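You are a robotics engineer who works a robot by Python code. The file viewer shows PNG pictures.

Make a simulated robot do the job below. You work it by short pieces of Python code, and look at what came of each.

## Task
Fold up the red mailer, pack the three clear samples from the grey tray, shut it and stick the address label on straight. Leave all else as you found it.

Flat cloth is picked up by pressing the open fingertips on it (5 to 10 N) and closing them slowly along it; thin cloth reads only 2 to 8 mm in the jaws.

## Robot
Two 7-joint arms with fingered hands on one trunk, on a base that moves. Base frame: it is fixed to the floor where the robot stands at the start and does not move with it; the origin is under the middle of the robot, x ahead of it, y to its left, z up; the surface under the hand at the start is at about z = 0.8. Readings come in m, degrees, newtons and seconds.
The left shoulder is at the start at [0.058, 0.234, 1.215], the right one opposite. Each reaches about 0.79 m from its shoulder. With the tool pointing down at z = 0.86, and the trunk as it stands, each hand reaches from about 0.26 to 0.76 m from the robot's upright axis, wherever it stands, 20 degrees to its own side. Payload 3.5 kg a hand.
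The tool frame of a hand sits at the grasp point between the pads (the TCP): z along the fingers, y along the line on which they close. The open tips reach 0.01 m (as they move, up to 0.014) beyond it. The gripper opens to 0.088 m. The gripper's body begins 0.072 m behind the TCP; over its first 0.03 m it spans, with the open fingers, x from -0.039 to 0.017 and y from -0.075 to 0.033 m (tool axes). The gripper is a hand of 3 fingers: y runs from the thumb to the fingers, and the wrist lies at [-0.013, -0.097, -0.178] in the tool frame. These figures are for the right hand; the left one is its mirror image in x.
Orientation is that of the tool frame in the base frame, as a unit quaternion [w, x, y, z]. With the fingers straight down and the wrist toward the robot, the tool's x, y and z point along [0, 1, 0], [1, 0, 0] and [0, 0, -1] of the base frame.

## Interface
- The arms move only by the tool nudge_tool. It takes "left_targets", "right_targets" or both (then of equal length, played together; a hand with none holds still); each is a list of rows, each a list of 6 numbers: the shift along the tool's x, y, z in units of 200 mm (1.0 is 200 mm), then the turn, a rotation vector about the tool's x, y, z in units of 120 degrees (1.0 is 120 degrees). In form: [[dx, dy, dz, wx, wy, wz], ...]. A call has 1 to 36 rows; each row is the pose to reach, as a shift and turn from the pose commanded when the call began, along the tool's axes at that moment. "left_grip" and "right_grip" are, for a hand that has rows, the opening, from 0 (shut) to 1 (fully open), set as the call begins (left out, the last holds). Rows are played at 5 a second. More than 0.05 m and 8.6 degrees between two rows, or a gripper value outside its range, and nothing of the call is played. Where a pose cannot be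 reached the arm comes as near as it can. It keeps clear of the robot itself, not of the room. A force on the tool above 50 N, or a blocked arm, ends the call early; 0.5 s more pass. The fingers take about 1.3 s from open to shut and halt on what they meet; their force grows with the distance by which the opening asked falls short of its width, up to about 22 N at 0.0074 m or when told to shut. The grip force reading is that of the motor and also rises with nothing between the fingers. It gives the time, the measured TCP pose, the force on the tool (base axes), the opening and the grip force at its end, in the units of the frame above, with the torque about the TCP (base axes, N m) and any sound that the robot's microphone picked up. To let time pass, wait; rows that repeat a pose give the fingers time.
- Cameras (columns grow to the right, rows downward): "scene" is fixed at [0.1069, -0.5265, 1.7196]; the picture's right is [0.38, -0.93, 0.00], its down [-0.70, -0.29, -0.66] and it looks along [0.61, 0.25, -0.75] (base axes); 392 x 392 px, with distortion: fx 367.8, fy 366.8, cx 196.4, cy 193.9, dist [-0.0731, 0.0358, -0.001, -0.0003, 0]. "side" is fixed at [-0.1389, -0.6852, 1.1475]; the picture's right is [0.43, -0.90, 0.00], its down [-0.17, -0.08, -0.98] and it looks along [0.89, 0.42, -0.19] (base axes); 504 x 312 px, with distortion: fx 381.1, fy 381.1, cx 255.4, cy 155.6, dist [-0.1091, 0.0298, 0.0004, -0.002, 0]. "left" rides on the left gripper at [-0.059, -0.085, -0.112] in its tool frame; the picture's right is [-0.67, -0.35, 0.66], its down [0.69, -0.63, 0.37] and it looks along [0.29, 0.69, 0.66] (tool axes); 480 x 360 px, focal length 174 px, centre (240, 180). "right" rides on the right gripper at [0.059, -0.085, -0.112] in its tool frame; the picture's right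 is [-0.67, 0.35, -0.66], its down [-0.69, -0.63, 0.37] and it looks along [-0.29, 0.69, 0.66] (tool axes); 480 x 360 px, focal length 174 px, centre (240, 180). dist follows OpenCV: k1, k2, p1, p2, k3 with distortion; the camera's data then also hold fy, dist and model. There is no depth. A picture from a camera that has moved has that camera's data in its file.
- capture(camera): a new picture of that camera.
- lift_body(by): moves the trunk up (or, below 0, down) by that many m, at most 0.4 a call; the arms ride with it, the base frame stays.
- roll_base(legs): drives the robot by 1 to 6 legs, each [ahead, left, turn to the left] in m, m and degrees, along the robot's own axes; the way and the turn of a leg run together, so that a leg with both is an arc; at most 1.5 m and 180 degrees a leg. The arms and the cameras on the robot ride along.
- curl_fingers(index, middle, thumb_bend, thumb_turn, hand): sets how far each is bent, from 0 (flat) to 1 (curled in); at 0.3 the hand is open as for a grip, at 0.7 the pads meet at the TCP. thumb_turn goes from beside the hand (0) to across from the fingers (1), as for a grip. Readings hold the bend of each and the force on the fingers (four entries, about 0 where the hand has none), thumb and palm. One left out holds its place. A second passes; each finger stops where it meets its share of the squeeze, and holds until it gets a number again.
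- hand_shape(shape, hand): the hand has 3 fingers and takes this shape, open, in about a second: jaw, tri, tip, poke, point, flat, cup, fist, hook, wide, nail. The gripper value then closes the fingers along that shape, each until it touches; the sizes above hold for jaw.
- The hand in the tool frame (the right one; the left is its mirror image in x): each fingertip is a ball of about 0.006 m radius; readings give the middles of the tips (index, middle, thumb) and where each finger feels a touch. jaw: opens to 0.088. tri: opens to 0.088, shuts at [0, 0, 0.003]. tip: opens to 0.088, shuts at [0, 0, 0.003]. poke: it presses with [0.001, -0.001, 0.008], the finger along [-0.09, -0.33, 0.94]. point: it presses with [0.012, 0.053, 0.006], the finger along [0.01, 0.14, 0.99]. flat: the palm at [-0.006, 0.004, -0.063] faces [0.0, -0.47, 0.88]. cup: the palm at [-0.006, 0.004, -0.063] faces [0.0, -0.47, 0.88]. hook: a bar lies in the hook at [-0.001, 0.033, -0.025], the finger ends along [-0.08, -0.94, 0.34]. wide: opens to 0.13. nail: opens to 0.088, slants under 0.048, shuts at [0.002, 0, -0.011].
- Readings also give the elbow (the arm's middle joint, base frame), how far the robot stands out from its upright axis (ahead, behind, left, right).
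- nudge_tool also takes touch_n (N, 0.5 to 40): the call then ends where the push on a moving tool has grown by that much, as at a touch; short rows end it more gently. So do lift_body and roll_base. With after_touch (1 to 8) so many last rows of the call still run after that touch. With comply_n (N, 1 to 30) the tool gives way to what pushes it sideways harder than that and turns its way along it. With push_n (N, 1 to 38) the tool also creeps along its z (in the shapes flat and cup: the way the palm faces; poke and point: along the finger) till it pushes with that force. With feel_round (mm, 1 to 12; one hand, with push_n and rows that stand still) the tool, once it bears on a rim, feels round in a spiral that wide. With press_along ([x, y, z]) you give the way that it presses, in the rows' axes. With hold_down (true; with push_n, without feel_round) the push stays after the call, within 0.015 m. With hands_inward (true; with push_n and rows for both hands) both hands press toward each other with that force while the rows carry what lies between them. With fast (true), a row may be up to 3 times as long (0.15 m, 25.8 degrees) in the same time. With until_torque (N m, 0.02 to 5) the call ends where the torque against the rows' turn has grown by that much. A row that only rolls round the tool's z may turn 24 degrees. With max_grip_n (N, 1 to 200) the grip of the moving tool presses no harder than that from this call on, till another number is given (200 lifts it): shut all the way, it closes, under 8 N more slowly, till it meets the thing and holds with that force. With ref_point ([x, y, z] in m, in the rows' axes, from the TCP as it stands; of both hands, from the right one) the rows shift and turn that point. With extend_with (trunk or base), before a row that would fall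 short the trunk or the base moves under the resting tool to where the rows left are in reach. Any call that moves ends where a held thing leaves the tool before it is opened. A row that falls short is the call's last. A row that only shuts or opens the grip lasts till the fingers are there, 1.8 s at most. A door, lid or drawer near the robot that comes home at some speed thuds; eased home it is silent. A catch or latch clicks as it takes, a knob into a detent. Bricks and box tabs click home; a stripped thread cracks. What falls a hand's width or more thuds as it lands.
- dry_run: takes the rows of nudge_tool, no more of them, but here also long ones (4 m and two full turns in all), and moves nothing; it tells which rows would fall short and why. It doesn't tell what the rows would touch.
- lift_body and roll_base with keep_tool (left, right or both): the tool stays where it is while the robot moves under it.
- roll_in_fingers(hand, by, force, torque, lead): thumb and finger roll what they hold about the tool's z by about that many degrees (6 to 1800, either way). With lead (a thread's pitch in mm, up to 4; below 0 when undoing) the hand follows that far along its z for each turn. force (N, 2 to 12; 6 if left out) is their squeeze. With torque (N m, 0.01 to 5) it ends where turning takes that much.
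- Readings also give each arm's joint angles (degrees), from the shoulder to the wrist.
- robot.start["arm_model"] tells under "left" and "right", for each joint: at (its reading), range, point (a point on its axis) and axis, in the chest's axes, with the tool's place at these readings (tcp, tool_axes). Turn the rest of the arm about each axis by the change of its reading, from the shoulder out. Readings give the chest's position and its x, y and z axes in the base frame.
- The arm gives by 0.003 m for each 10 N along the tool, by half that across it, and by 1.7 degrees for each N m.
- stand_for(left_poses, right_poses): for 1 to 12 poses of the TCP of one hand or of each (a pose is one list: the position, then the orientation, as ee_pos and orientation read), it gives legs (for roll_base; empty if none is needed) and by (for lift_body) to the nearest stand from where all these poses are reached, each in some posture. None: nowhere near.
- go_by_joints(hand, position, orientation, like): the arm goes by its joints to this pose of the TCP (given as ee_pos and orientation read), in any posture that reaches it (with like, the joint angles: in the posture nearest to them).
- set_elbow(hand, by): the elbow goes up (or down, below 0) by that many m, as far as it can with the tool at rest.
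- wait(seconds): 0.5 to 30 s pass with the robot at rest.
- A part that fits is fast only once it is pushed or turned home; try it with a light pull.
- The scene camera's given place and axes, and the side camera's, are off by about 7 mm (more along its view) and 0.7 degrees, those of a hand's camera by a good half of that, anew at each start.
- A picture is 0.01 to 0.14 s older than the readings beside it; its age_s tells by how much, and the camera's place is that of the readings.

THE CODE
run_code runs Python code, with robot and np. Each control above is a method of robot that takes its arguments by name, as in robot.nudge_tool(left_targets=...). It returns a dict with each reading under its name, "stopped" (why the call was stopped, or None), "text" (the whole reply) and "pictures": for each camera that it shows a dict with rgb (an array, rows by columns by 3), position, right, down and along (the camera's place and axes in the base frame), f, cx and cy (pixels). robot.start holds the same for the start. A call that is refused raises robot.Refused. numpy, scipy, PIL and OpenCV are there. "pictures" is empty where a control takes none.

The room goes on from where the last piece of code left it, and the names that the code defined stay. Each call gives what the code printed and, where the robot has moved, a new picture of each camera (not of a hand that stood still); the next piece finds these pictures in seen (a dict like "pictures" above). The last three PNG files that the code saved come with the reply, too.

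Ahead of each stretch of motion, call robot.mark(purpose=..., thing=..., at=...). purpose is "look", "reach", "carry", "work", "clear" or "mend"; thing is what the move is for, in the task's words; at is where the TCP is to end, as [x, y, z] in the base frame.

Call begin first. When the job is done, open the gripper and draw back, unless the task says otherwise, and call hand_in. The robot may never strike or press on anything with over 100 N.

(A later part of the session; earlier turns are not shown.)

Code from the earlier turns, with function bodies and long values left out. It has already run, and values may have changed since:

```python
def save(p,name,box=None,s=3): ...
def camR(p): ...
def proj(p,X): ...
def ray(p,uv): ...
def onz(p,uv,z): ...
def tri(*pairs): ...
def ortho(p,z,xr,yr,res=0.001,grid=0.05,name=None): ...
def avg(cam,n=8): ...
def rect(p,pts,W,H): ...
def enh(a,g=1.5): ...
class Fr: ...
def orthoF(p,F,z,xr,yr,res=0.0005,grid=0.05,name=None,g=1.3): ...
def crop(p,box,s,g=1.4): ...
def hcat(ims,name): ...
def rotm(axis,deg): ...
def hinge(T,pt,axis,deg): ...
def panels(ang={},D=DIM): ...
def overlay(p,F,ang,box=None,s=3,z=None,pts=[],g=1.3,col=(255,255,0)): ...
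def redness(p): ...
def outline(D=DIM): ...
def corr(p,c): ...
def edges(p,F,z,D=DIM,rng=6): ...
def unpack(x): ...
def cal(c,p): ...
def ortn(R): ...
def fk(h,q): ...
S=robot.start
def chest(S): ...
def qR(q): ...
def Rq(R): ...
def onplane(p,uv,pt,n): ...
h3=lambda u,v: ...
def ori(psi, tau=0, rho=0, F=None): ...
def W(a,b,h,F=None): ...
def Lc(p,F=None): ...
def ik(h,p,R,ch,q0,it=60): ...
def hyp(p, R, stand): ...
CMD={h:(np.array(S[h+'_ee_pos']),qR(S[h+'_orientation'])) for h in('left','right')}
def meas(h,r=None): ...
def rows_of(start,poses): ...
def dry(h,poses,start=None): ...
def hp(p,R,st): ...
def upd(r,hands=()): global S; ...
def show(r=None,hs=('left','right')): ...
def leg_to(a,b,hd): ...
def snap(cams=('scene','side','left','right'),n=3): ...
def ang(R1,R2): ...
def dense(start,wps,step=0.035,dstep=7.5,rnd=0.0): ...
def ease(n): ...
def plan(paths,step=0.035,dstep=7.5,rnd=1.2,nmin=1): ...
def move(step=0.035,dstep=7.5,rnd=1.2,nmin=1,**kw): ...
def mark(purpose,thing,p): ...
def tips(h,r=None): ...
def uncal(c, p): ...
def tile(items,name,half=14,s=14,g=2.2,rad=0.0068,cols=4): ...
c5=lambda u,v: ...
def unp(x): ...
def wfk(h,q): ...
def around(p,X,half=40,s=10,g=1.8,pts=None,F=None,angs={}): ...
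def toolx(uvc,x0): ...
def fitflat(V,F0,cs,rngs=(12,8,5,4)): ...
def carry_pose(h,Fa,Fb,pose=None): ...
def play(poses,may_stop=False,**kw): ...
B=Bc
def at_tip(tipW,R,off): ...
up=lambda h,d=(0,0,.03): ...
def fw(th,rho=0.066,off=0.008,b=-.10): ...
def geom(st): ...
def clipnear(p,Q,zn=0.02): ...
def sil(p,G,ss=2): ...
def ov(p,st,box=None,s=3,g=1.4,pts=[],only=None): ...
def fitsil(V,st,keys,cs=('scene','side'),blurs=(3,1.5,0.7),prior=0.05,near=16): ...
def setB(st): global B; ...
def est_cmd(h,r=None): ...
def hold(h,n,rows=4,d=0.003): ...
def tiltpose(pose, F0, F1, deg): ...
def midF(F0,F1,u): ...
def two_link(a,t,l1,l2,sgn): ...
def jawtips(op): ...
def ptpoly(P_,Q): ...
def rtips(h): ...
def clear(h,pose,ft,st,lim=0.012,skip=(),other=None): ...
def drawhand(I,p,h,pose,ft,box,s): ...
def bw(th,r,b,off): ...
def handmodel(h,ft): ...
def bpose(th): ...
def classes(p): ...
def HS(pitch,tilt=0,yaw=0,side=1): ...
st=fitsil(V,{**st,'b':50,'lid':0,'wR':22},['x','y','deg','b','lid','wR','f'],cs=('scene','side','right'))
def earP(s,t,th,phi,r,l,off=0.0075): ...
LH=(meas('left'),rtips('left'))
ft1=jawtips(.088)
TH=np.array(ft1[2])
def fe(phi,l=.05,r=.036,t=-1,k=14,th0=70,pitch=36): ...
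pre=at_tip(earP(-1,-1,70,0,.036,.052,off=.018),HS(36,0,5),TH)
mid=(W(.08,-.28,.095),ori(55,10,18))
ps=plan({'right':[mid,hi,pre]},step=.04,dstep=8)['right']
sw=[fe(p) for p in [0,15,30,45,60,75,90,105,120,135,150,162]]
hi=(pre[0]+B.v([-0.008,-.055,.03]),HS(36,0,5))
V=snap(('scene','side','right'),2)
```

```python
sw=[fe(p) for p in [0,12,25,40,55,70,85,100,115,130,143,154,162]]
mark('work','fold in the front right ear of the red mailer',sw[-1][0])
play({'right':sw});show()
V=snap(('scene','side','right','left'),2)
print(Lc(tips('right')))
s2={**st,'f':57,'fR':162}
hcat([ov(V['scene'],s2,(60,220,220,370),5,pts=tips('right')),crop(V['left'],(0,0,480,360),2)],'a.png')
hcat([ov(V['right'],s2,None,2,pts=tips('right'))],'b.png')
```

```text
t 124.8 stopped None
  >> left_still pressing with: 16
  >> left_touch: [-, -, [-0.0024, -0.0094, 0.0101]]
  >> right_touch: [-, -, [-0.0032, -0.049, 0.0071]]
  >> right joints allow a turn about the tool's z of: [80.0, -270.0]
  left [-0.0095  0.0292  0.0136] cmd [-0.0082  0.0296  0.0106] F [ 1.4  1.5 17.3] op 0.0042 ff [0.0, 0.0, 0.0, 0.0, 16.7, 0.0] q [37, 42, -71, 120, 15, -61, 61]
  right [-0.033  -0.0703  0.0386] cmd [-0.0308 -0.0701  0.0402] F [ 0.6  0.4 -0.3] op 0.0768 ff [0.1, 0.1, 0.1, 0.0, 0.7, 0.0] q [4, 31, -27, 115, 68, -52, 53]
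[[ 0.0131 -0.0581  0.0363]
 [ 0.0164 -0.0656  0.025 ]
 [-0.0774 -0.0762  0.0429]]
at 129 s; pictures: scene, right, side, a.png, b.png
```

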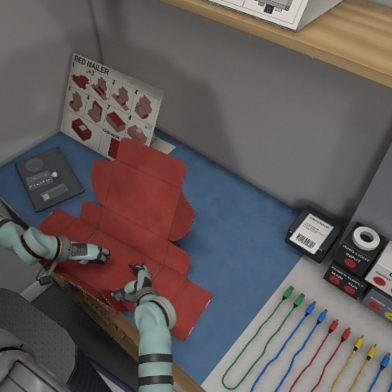

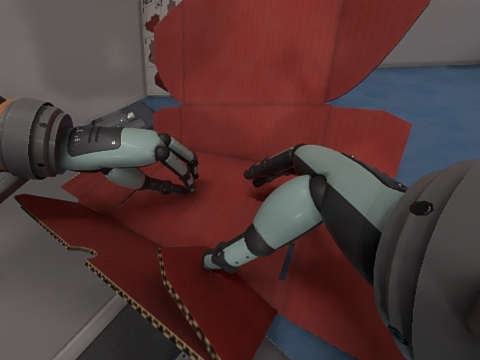

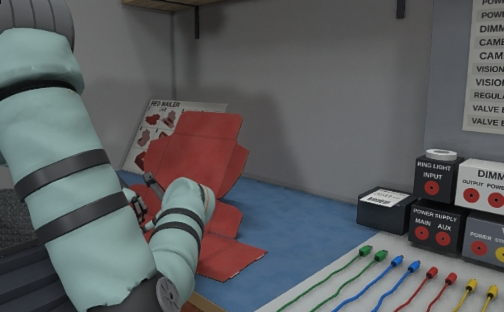

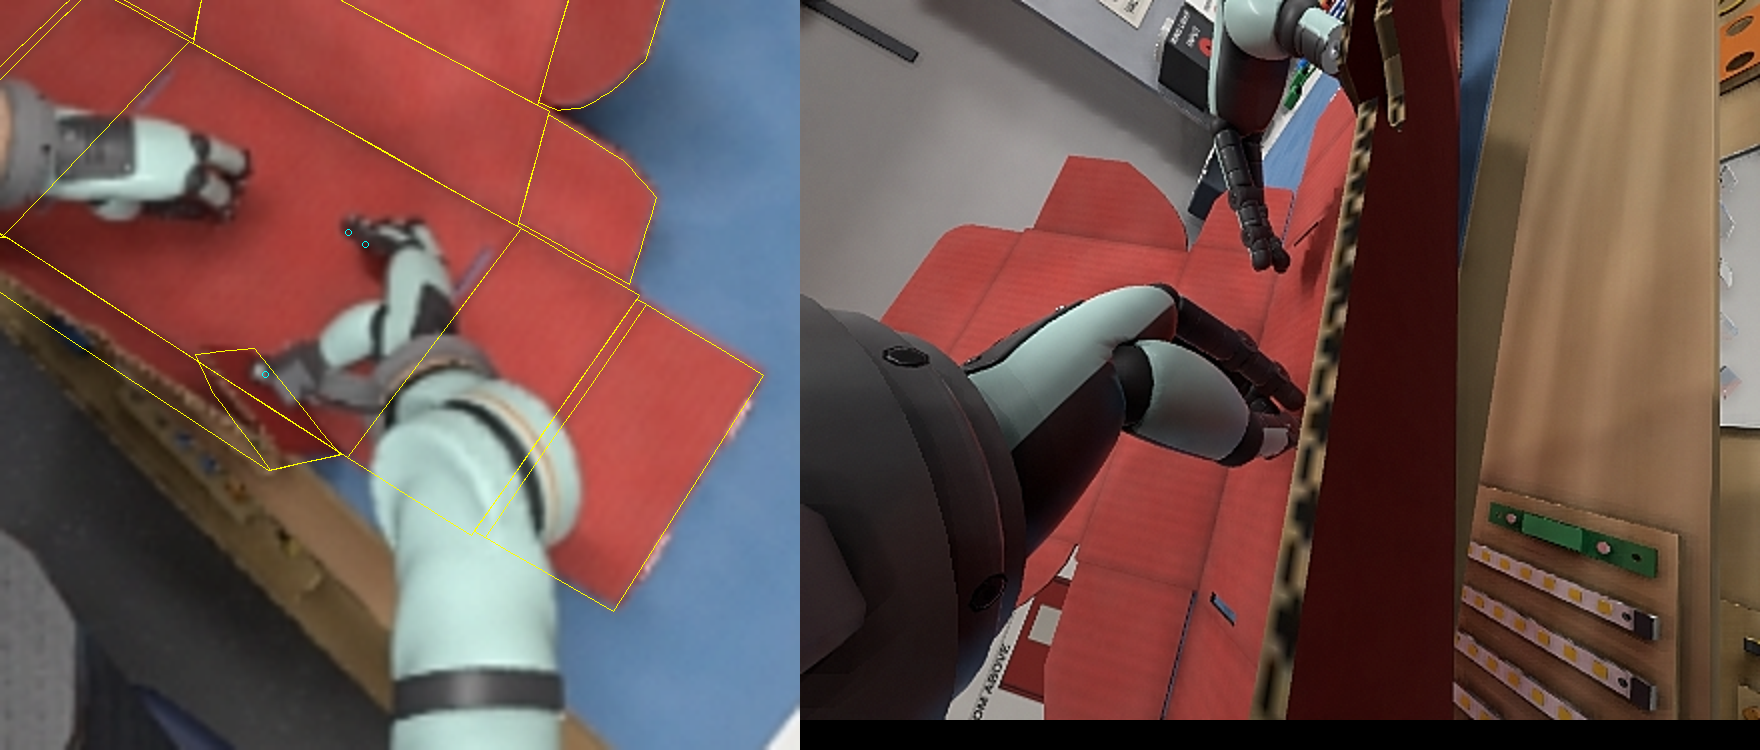

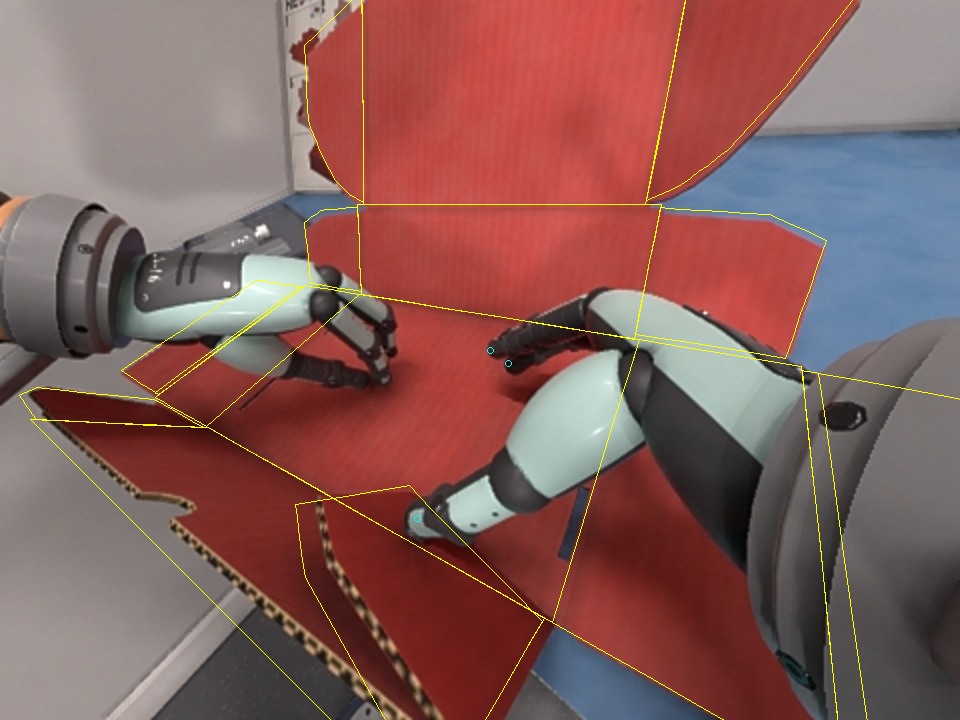

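```python
from scipy.optimize import least_squares
def segd(uv,pl):
    d=[]
    for a,b in zip(pl[:-1],pl[1:]):
        t=np.clip((uv-a)@(b-a)/((b-a)@(b-a)),0,1);d.append(np.linalg.norm(a+t*(b-a)-uv))
    return min(d)
def fitpts(st,keys,obs):
    # obs: (picture, panel, edge indices (i,j) or corner i, [uv...])
    sc=np.array([.003 if k in 'xyz' else 2. for k in keys]);mk=lambda v:{**st,**{k:st.get(k,0)+v[i]*sc[i] for i,k in enumerate(keys)}}
    def res(v):
        G=geom(mk(v));o=[]
        for p,n,e,uvs in obs:
            for uv in uvs:
                uv=np.array(uv,float)
                if np.isscalar(e): o+=list(proj(p,G[n][e])-uv)
                else: o.append(segd(uv,proj(p,np.linspace(G[n][e[0]],G[n][e[1]],8))))
        return np.array(o+list(.02*v))
    r=least_squares(res,np.zeros(len(keys)),diff_step=None,x_scale=1.)
    s=mk(r.x);print('rms',np.sqrt(np.mean(r.fun**2)).round(2),{k:round(float(s[k]),4 if k in 'xyz' else 1) for k in keys});return s
p=V['right']
s2=fitpts({**st,'f':62,'fR':158},['f','fR'],[(p,'f',(1,2),[(67,246),(125,295),(165,330)]),(p,'fR',3,[(161,250)]),(p,'fR',(1,2),[(200,345),(180,310)]),(p,'fR',4,[(206,248)])])
hcat([ov(V['right'],s2,(0,180,300,360),4,pts=tips('right'))],'b.png')
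```

```text
rms 3.51 {'f': 62.9, 'fR': 164.4}
at 129 s; pictures: b.png
```

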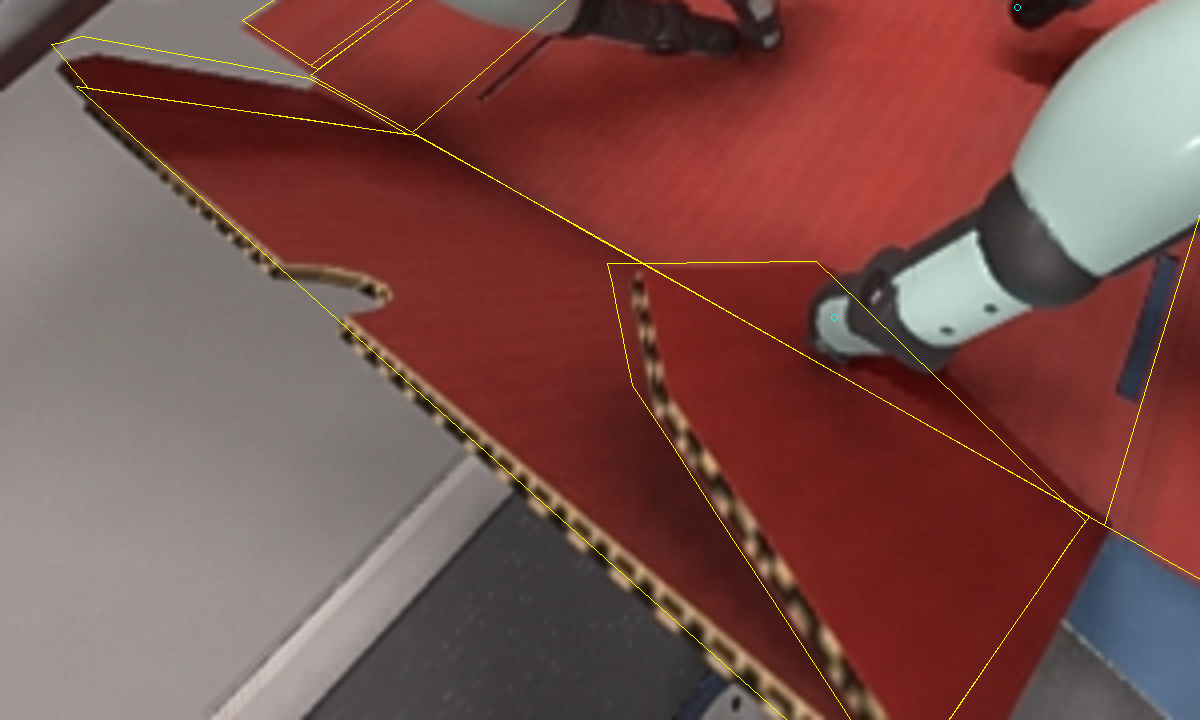

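```python
ft1=jawtips(.083);FI=np.array([-.002,ft1[0][1],.003])
c0=CMD['right']
p1=(c0[0]+B.v([-.007,0.001,-.002]),c0[1])
preB=at_tip(earP(1,-1,60,0,.04,.048,off=.019),HS(37,0,0),FI)
ret=[fe(150,k=8),fe(122,k=8),fe(95,k=8),(W(.008,-.17,.05),HS(37,0,0)),(W(.04,-.222,.045),HS(37,0,0)),(preB[0]+B.v([.002,-.05,.008]),preB[1]),preB]
sv=CMD['right'];CMD['right']=p1;ps=[p1,p1]+plan({'right':ret},step=.024,rnd=.8)['right'];CMD['right']=sv
for P in ps: print(Lc(P[0]),clear('right',P,ft1,{**st,'fR':85},lim=.012))
print(dry('right',ps)['text'])
```

```text
[-0.0378 -0.0691  0.0382] {'thumb/f': 4, 'thumbtip/f': 0, 'palm/fR': -3, 'thenar/fR': -10, 'thumb/fR': -6, 'middle/fR': 9}
[-0.0378 -0.0691  0.0382] {'thumb/f': 4, 'thumbtip/f': 0, 'palm/fR': -3, 'thenar/fR': -10, 'thumb/fR': -6, 'middle/fR': 9}
[-0.0262 -0.074   0.0422] {'palm/fR': 8, 'thenar/fR': -12, 'thumb/fR': -10}
[-0.011  -0.0875  0.0482] {'thenar/fR': -2, 'thumb/fR': -8, 'thumbtip/fR': 4}
[-0.001  -0.106   0.0522] {'thumb/fR': -7, 'thumbtip/fR': -7}
[ 0.0043 -0.1271  0.053 ] {'thumb/fR': 12, 'thumbtip/fR': -7}
[ 0.0066 -0.1489  0.0518] {}
[ 0.0107 -0.17    0.0499] {}
[ 0.02   -0.1895  0.0481] {}
[ 0.0317 -0.2079  0.0463] {}
[ 0.0469 -0.2189  0.0433] {}
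[ 0.0633 -0.2165  0.039 ] {'indextip/bR': 10}
[ 0.0697 -0.2012  0.0351] {'indextip/bR': 7}
[ 0.0688 -0.1795  0.0316] {'index/bR': 6, 'indextip/bR': 2, 'middletip/bR': 11}
[ 0.0685 -0.1697  0.03  ] {'index/bR': 2, 'indextip/bR': 2, 'middle/bR': 10, 'middletip/bR': 9}
every row is in reach
right fingertips at the last pose, as now bent (base frame): [[0.585, -0.293, 0.833], [0.585, -0.302, 0.822], [0.492, -0.282, 0.83]]
at 131 s; pictures: scene, side
```

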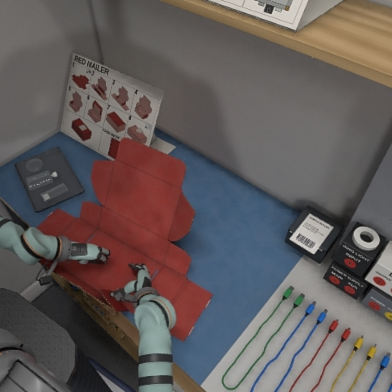

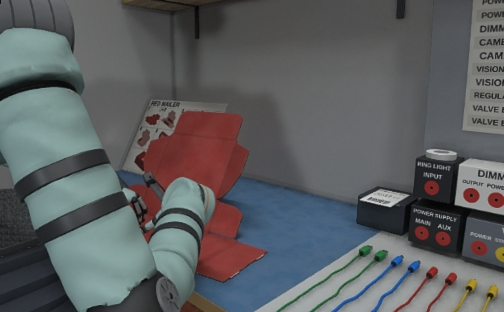

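```python
preB=(preB[0]+B.v([.007,0,0]),preB[1])
ret=[fe(150,k=8),fe(122,k=8),fe(95,k=8),(W(.008,-.17,.05),HS(37,0,0)),(W(.045,-.226,.045),HS(37,0,0)),(preB[0]+B.v([.004,-.055,.008]),preB[1]),preB]
mark('work','press the front right ear of the red mailer flat',p1[0]);play({'right':[p1]})
mark('reach','back right ear of the red mailer',preB[0]);move(right=ret,step=.026,rnd=.8);show()
V=snap(('scene','side','right','left'),2)
st={**st,'fR':85}
st=fitsil(V,st,['x','y','deg','f','b','fR'],('scene','side','left'))
hcat([ov(V['scene'],st,(60,220,220,370),5,pts=tips('right')),ov(V['left'],st,None,2)],'a.png')
hcat([ov(V['right'],st,None,2,pts=tips('right'))],'b.png')
```

```text
t 136.8 stopped None
  >> left_still pressing with: 16
  >> left_touch: [-, -, [-0.0011, -0.0104, 0.0104]]
  >> right_touch: [[0.0076, 0.0301, -0.0297], -, -]
  >> right joints allow a turn about the tool's z of: [100.0, -120.0]
  left [-0.0098  0.0287  0.0143] cmd [-0.0082  0.0296  0.0106] F [ 0.4  1.6 16. ] op 0.0008 ff [0.1, 0.1, 0.0, 0.0, 16.0, 0.0] q [37, 42, -71, 120, 15, -61, 61]
  right [ 0.0745 -0.1715  0.0321] cmd [ 0.0755 -0.1697  0.03  ] F [ 0.9 -0.9 -0.4] op 0.0816 ff [1.0, 0.1, 0.0, 0.1, 0.0, 0.0] q [12, 38, -21, 97, 85, -41, 33]
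cost 82.8 {'x': 0.4973, 'y': -0.1124, 'deg': -9.3, 'f': 58.8, 'b': 60.9, 'fR': 105.5} room [-0.1082  0.0492]
at 138 s; pictures: scene, right, side, a.png, b.png
```

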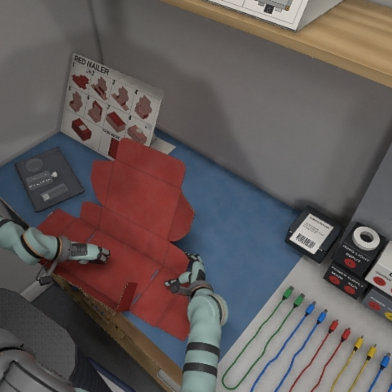

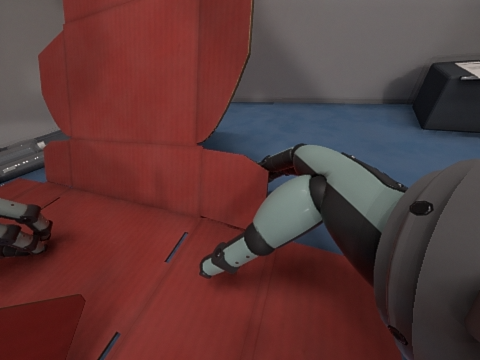

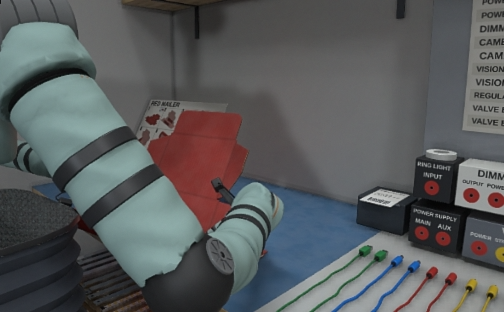

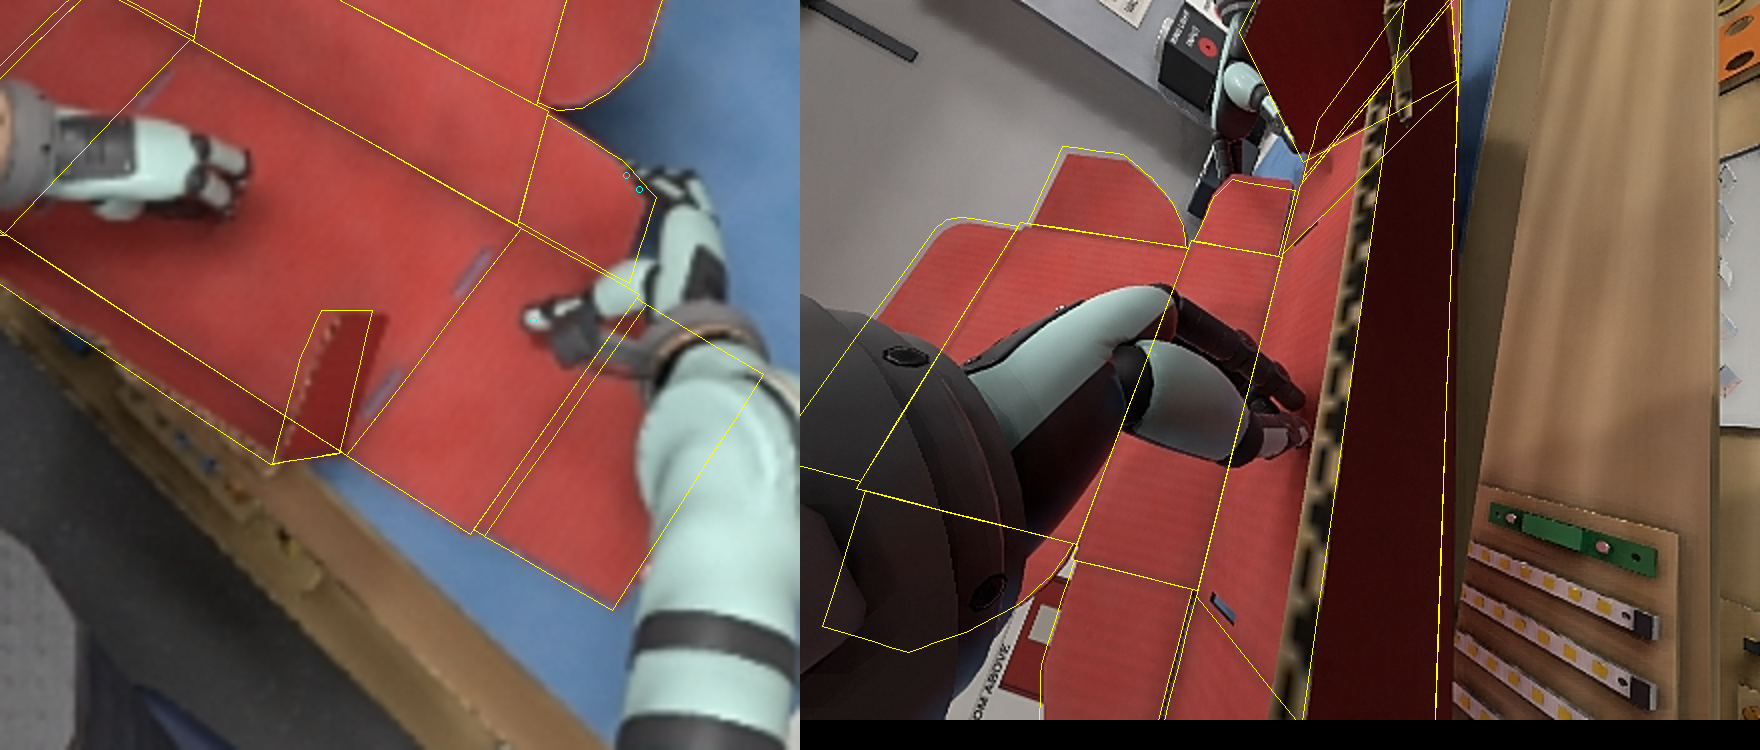

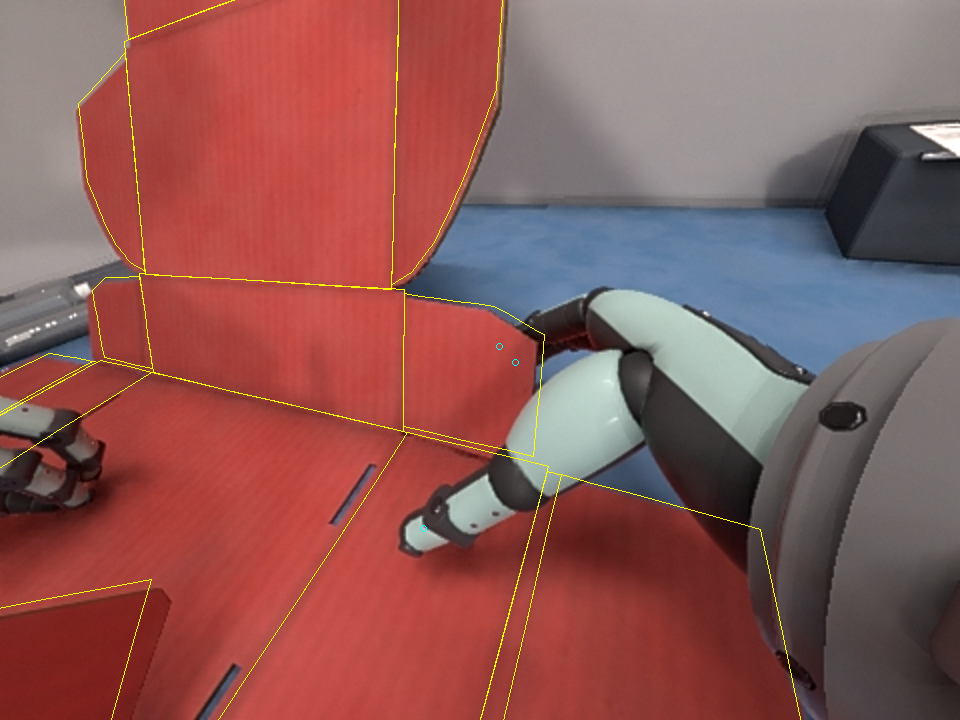

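```python
st={**st,'fR':100,'f':59};setB(st)
ft2=jawtips(.043);FI2=np.array([-.002,ft2[0][1],.003])
def be(phi,t=-1,th0=60,k=8,l=.047,pitch=37,FI=FI2):
    th=th0+k*np.cos(np.radians(phi))*np.clip(phi/15,0,1);yaw=np.interp(phi,[0,90,165],[0,-3,5]);r=np.interp(phi,[0,60,150],[.038,.03,.024])
    return at_tip(earP(1,t,th,phi,r,l),HS(pitch,0,yaw,-t),FI*[-t,1,1]),th
phis=[8,18,30,45,60,75,90,105,120,133,143,150]
sw=[be(p)[0] for p in phis]
for p,P in zip(phis,sw): print(p,Lc(P[0]),clear('right',P,ft2,{**st,'b':be(p)[1],'bR':p},lim=.012,other=LH))
mark('work','fold in the back right ear of the red mailer',sw[-1][0])
play({'right':sw},right_grip=0.5);show()
V=snap(('scene','side','right','left'),2)
s2=fitsil(V,{**st,'b':54,'bR':150},['b'],('scene','side'))
hcat([ov(V['scene'],s2,(60,120,220,370),4,pts=tips('right')),ov(V['left'],s2,None,2)],'a.png')
hcat([ov(V['right'],s2,None,2,pts=tips('right'))],'b.png')
```

```text
8 [ 0.0689 -0.1694  0.0379] {'index/bR': 5, 'indextip/bR': -3, 'middletip/bR': 3}
18 [ 0.0588 -0.1689  0.0408] {'index/bR': 9, 'indextip/bR': -3, 'middletip/bR': 3}
30 [ 0.0497 -0.1665  0.0431] {'indextip/bR': -4, 'middletip/bR': 4}
45 [ 0.0398 -0.1608  0.046 ] {'indextip/bR': -5, 'middletip/bR': 5}
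60 [ 0.0321 -0.1525  0.0486] {'indextip/bR': -5, 'middletip/bR': 5}
75 [ 0.0273 -0.1421  0.0516] {'indextip/bR': -5, 'middletip/bR': 5}
90 [ 0.0255 -0.1303  0.0535] {'indextip/bR': -4, 'middletip/bR': 4}
105 [ 0.0263 -0.1173  0.0533] {'indextip/bR': -3, 'middletip/bR': 3}
120 [ 0.0297 -0.1046  0.0513] {'indextip/bR': -2, 'middletip/bR': 2}
133 [ 0.0343 -0.0945  0.0478] {'indextip/bR': -1, 'middletip/bR': 1}
143 [ 0.0388 -0.0877  0.0442] {'indextip/bR': 0, 'middletip/bR': 0}
150 [ 0.0423 -0.0834  0.0411] {'indextip/bR': 1, 'middle/bR': 10, 'middletip/bR': -1}
t 140.8 stopped None
  >> left_still pressing with: 16
  >> left_touch: [-, -, [-0.0017, -0.0087, 0.01]]
  >> right_touch: [-, [-0.0131, 0.0325, 0.0064], -]
  >> right joints allow a turn about the tool's z of: [80.0, -20.0]
  left [-0.0115  0.0272  0.0135] cmd [-0.009   0.029   0.0106] F [ 0.   1.6 16.7] op 0.0037 ff [0.1, 0.0, 0.1, 0.1, 16.7, 0.0] q [37, 42, -71, 119, 15, -61, 60]
  right [ 0.0426 -0.0849  0.042 ] cmd [ 0.0423 -0.0834  0.0411] F [-0.9 -0.1  0.8] op 0.0433 ff [0.0, 1.0, 0.0, 0.0, 0.0, 0.0] q [7, 25, -23, 108, 55, -44, 53]
cost 57.0 {'b': 53.2} room [-0.1082  0.0492]
at 141 s; pictures: scene, right, side, a.png, b.png
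```

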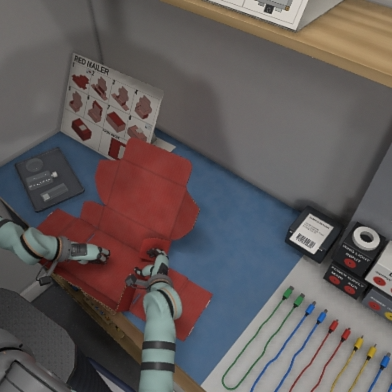

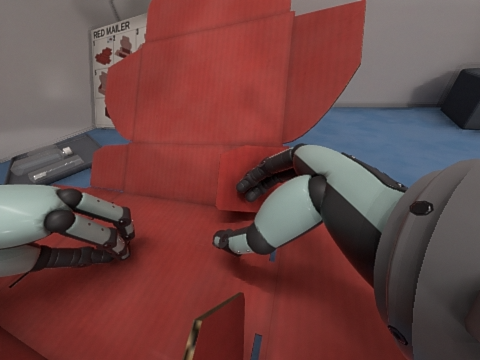

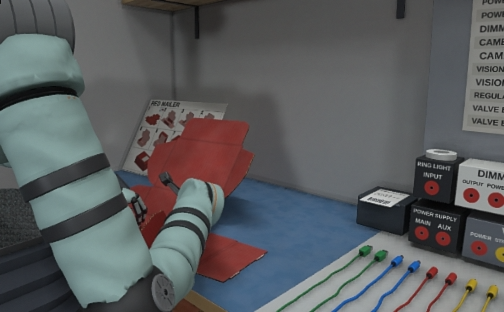

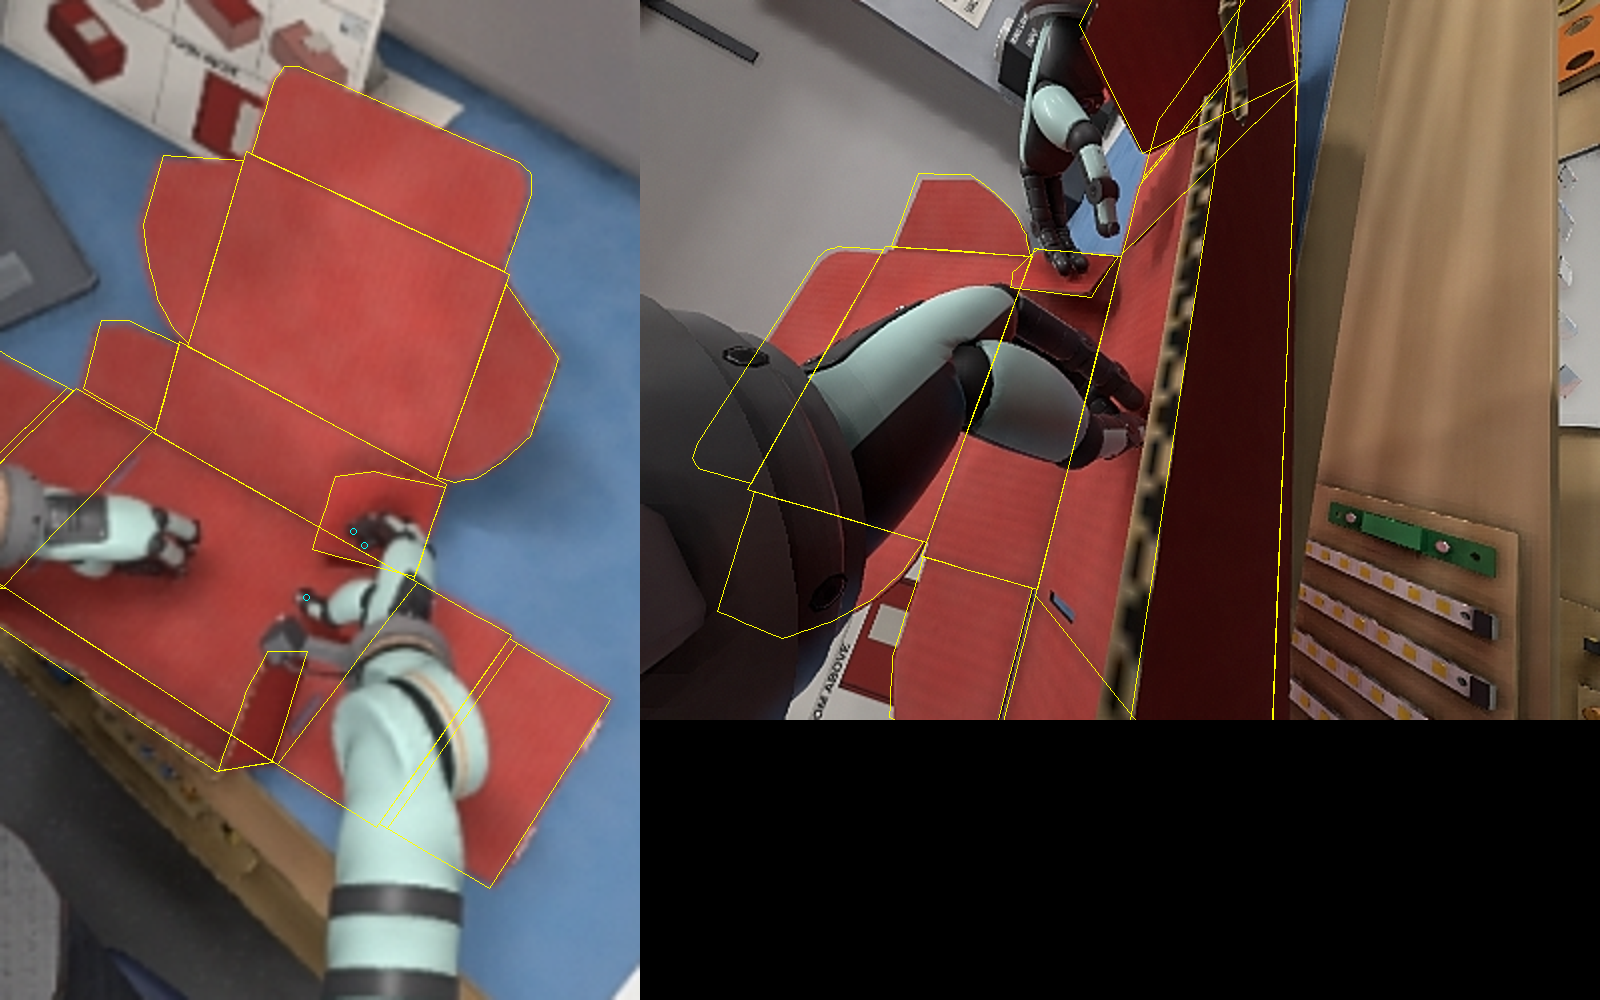

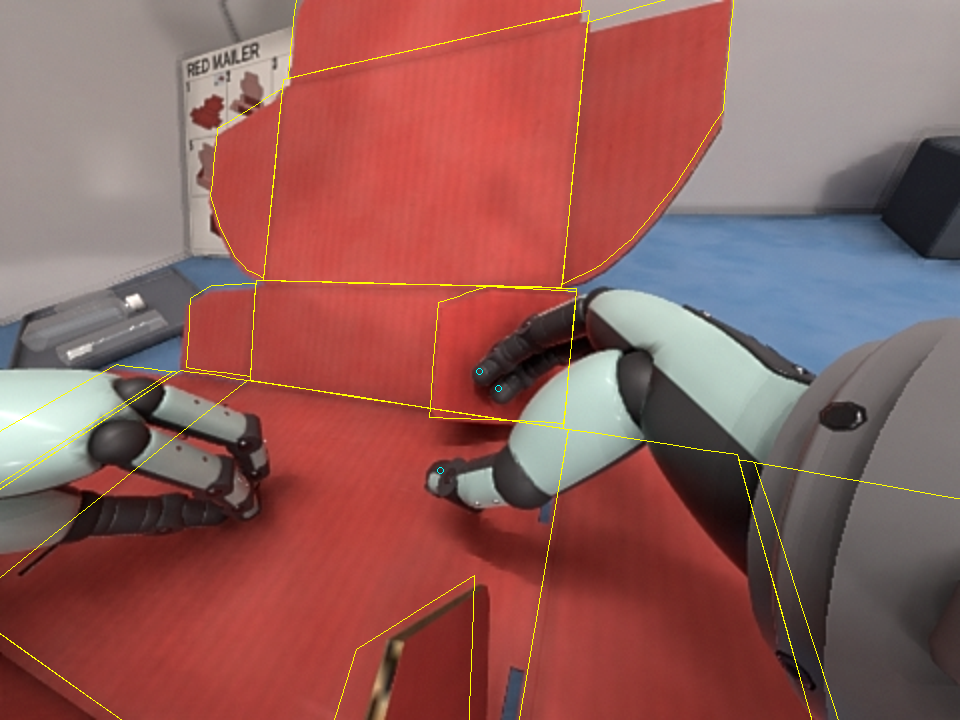

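```python
st={**st,'fR':95,'b':54,'bR':85}
LH=(meas('left'),rtips('left'));ft0=jawtips(0.002)
for R,nm in [(ori(20,14,8),'20,14,8'),(ori(35,14,5),'35,14,5'),(ori(45,14,0),'45,14,0'),(ori(10,12,12),'10,12,12')]:
  for pos in [(.012,-.04),(.02,-.03)]:
    P=(W(*pos,.013),R)
    print(nm,pos,clear('right',P,ft0,st,lim=.03,other=LH,skip=('floor','table')))
print(S['left_fingertips'],S['left_finger bends'] if 'left_finger bends' in S else [k for k in S if 'bend' in k])
```

```text
20,14,8 (0.012, -0.04) {'cam/f': 22, 'wrist/fR': 24, 'collar/fR': -6, 'palm/fR': 11}
20,14,8 (0.02, -0.03) {'cam/f': 25, 'wrist/fR': 22, 'collar/fR': -2, 'palm/fR': 22, 'thumb/otherhand': 27, 'thumbtip/otherhand': 27, 'index/otherhand': 27, 'indextip/otherhand': 28}
35,14,5 (0.012, -0.04) {'cam/f': 19, 'wrist/fR': 24, 'collar/fR': -9, 'palm/fR': 12, 'thenar/fR': 27, 'thumb/fR': 29, 'index/otherhand': 22, 'indextip/otherhand': 22}
35,14,5 (0.02, -0.03) {'cam/f': 22, 'wrist/fR': 21, 'collar/fR': -2, 'palm/fR': 23, 'index/otherhand': 20, 'indextip/otherhand': 20}
45,14,0 (0.012, -0.04) {'cam/f': 15, 'wrist/fR': 27, 'collar/fR': -5, 'palm/fR': 17, 'cam/fR': 27, 'thenar/fR': 22, 'thumb/fR': 24, 'palm/otherhand': 26, 'index/otherhand': 14, 'indextip/otherhand': 14}
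45,14,0 (0.02, -0.03) {'cam/f': 18, 'wrist/fR': 23, 'collar/fR': -5, 'palm/fR': 27, 'palm/otherhand': 24, 'index/otherhand': 12, 'indextip/otherhand': 13}
10,12,12 (0.012, -0.04) {'wrist/fR': 29, 'collar/fR': -1, 'palm/fR': 14}
10,12,12 (0.02, -0.03) {'wrist/fR': 27, 'collar/fR': 7, 'palm/fR': 25, 'thumb/otherhand': 23, 'thumbtip/otherhand': 23}
[[-0.0047, 0.0069, 0.0044], [0.0091, 0.007, 0.0034], [0.0011, -0.0065, 0.0022]] ['left_bend', 'right_bend']
at 141 s; pictures: none, as the robot has not moved
```

```python
RH=ori(0,11,10);PH=(W(.022,-.028,.016),RH)
c0=CMD['right'];p1=(c0[0]+B.v([.004,0.002,-.002]),c0[1])
sv=CMD['right'];CMD['right']=p1
ps=plan({'right':[(W(.03,-.07,.052),ori(0,4,42)),(W(.024,-.04,.04),ori(0,9,18)),PH]},step=.025,dstep=7,rnd=.8)['right'];CMD['right']=sv
for P in ps: print(Lc(P[0]),clear('right',P,jawtips(.01),st,lim=.015,other=LH,skip=('floor','table')))
print(dry('right',[p1]+ps)['text'])
```

```text
[ 0.0408 -0.0776  0.0435] {'palm/bR': -11, 'index/bR': -5, 'middle/bR': -7, 'middletip/bR': 7}
[ 0.0329 -0.0709  0.049 ] {'thenar/fR': 14, 'palm/bR': -8, 'index/bR': 10, 'middle/bR': -10}
[ 0.0288 -0.0637  0.0494] {'palm/bR': 4, 'middle/bR': 2}
[ 0.0272 -0.0561  0.0465] {}
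[ 0.0257 -0.0485  0.0434] {}
[ 0.0242 -0.0406  0.0374] {}
[ 0.0227 -0.0321  0.0241] {}
[ 0.022 -0.028  0.016] {'cam/otherhand': 13}
every row is in reach
right fingertips at the last pose, as now bent (base frame): [[0.542, -0.143, 0.819], [0.539, -0.157, 0.818], [0.486, -0.138, 0.809]]
at 141 s; pictures: scene, side
```

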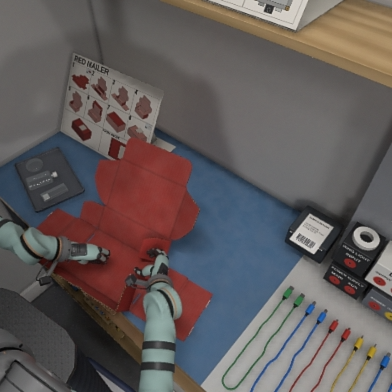

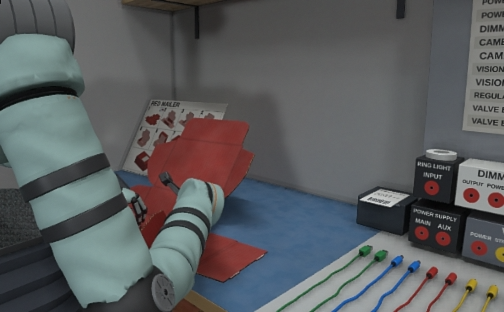

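```python
PH=(W(.022,-.033,.016),RH)
mark('work','press the back right ear of the red mailer flat',p1[0]);play({'right':[p1]})
mark('reach','floor of the red mailer, to hold it down',PH[0])
move(right=[(W(.03,-.07,.052),ori(0,4,42)),(W(.024,-.043,.04),ori(0,9,18)),PH],step=.025,dstep=7,rnd=.8,right_grip=0.03)
mark('work','hold down the floor of the red mailer',PH[0])
dn=(CMD['right'][1].T@np.array([0,0,-1.])).round(4).tolist()
upd(robot.nudge_tool(right_targets=[[dn[0]*.003/.2,dn[1]*.003/.2,dn[2]*.003/.2,0,0,0]]*5,push_n=16,hold_down=True,press_along=dn));CMD['right']=est_cmd('right')
show()
V=snap(('scene','side','right','left'),2)
s2=fitsil(V,st,['x','y','deg','b','f'],('scene','side'))
hcat([ov(V['scene'],s2,(20,120,220,370),4,pts=tips('right')),ov(V['left'],s2,None,2)],'a.png')
hcat([ov(V['right'],s2,None,2,pts=tips('right'))],'b.png')
```

```text
t 145.2 stopped None
  >> left_mean force: [2.81, 0.17, 14.79]
  >> left_still pressing with: 16
  >> left_touch: [-, -, [-0.001, -0.0096, 0.0103]]
  >> right_mean force: [-3.76, 0.1, 16.9]
  >> right_still pressing with: 16
  >> right_touch: [-, [-0.013, 0.0053, 0.0101], [-0.0052, -0.0069, 0.0091]]
  >> right joints allow a turn about the tool's z of: [30.0, -230.0]
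  left [-0.0119  0.029   0.0113] cmd [-0.009   0.029   0.0106] F [ 1.6 -0.3 16.2] op 0.003 ff [0.0, 0.0, 0.0, 0.0, 15.6, 0.0] q [37, 42, -71, 119, 15, -60, 60]
  right [ 0.0189 -0.0345  0.0127] cmd [ 0.0197 -0.034   0.0086] F [-3.2 -0.8 13.8] op 0.0027 ff [0.0, 2.0, 0.0, 0.0, 12.9, 0.0] q [14, 12, -44, 111, 7, -83, 80]
cost 5.4 {'x': 0.4958, 'y': -0.1131, 'deg': -8.5, 'b': 49.4, 'f': 59.6} room [-0.1094  0.0482]
at 145 s; pictures: scene, right, side, a.png, b.png
```

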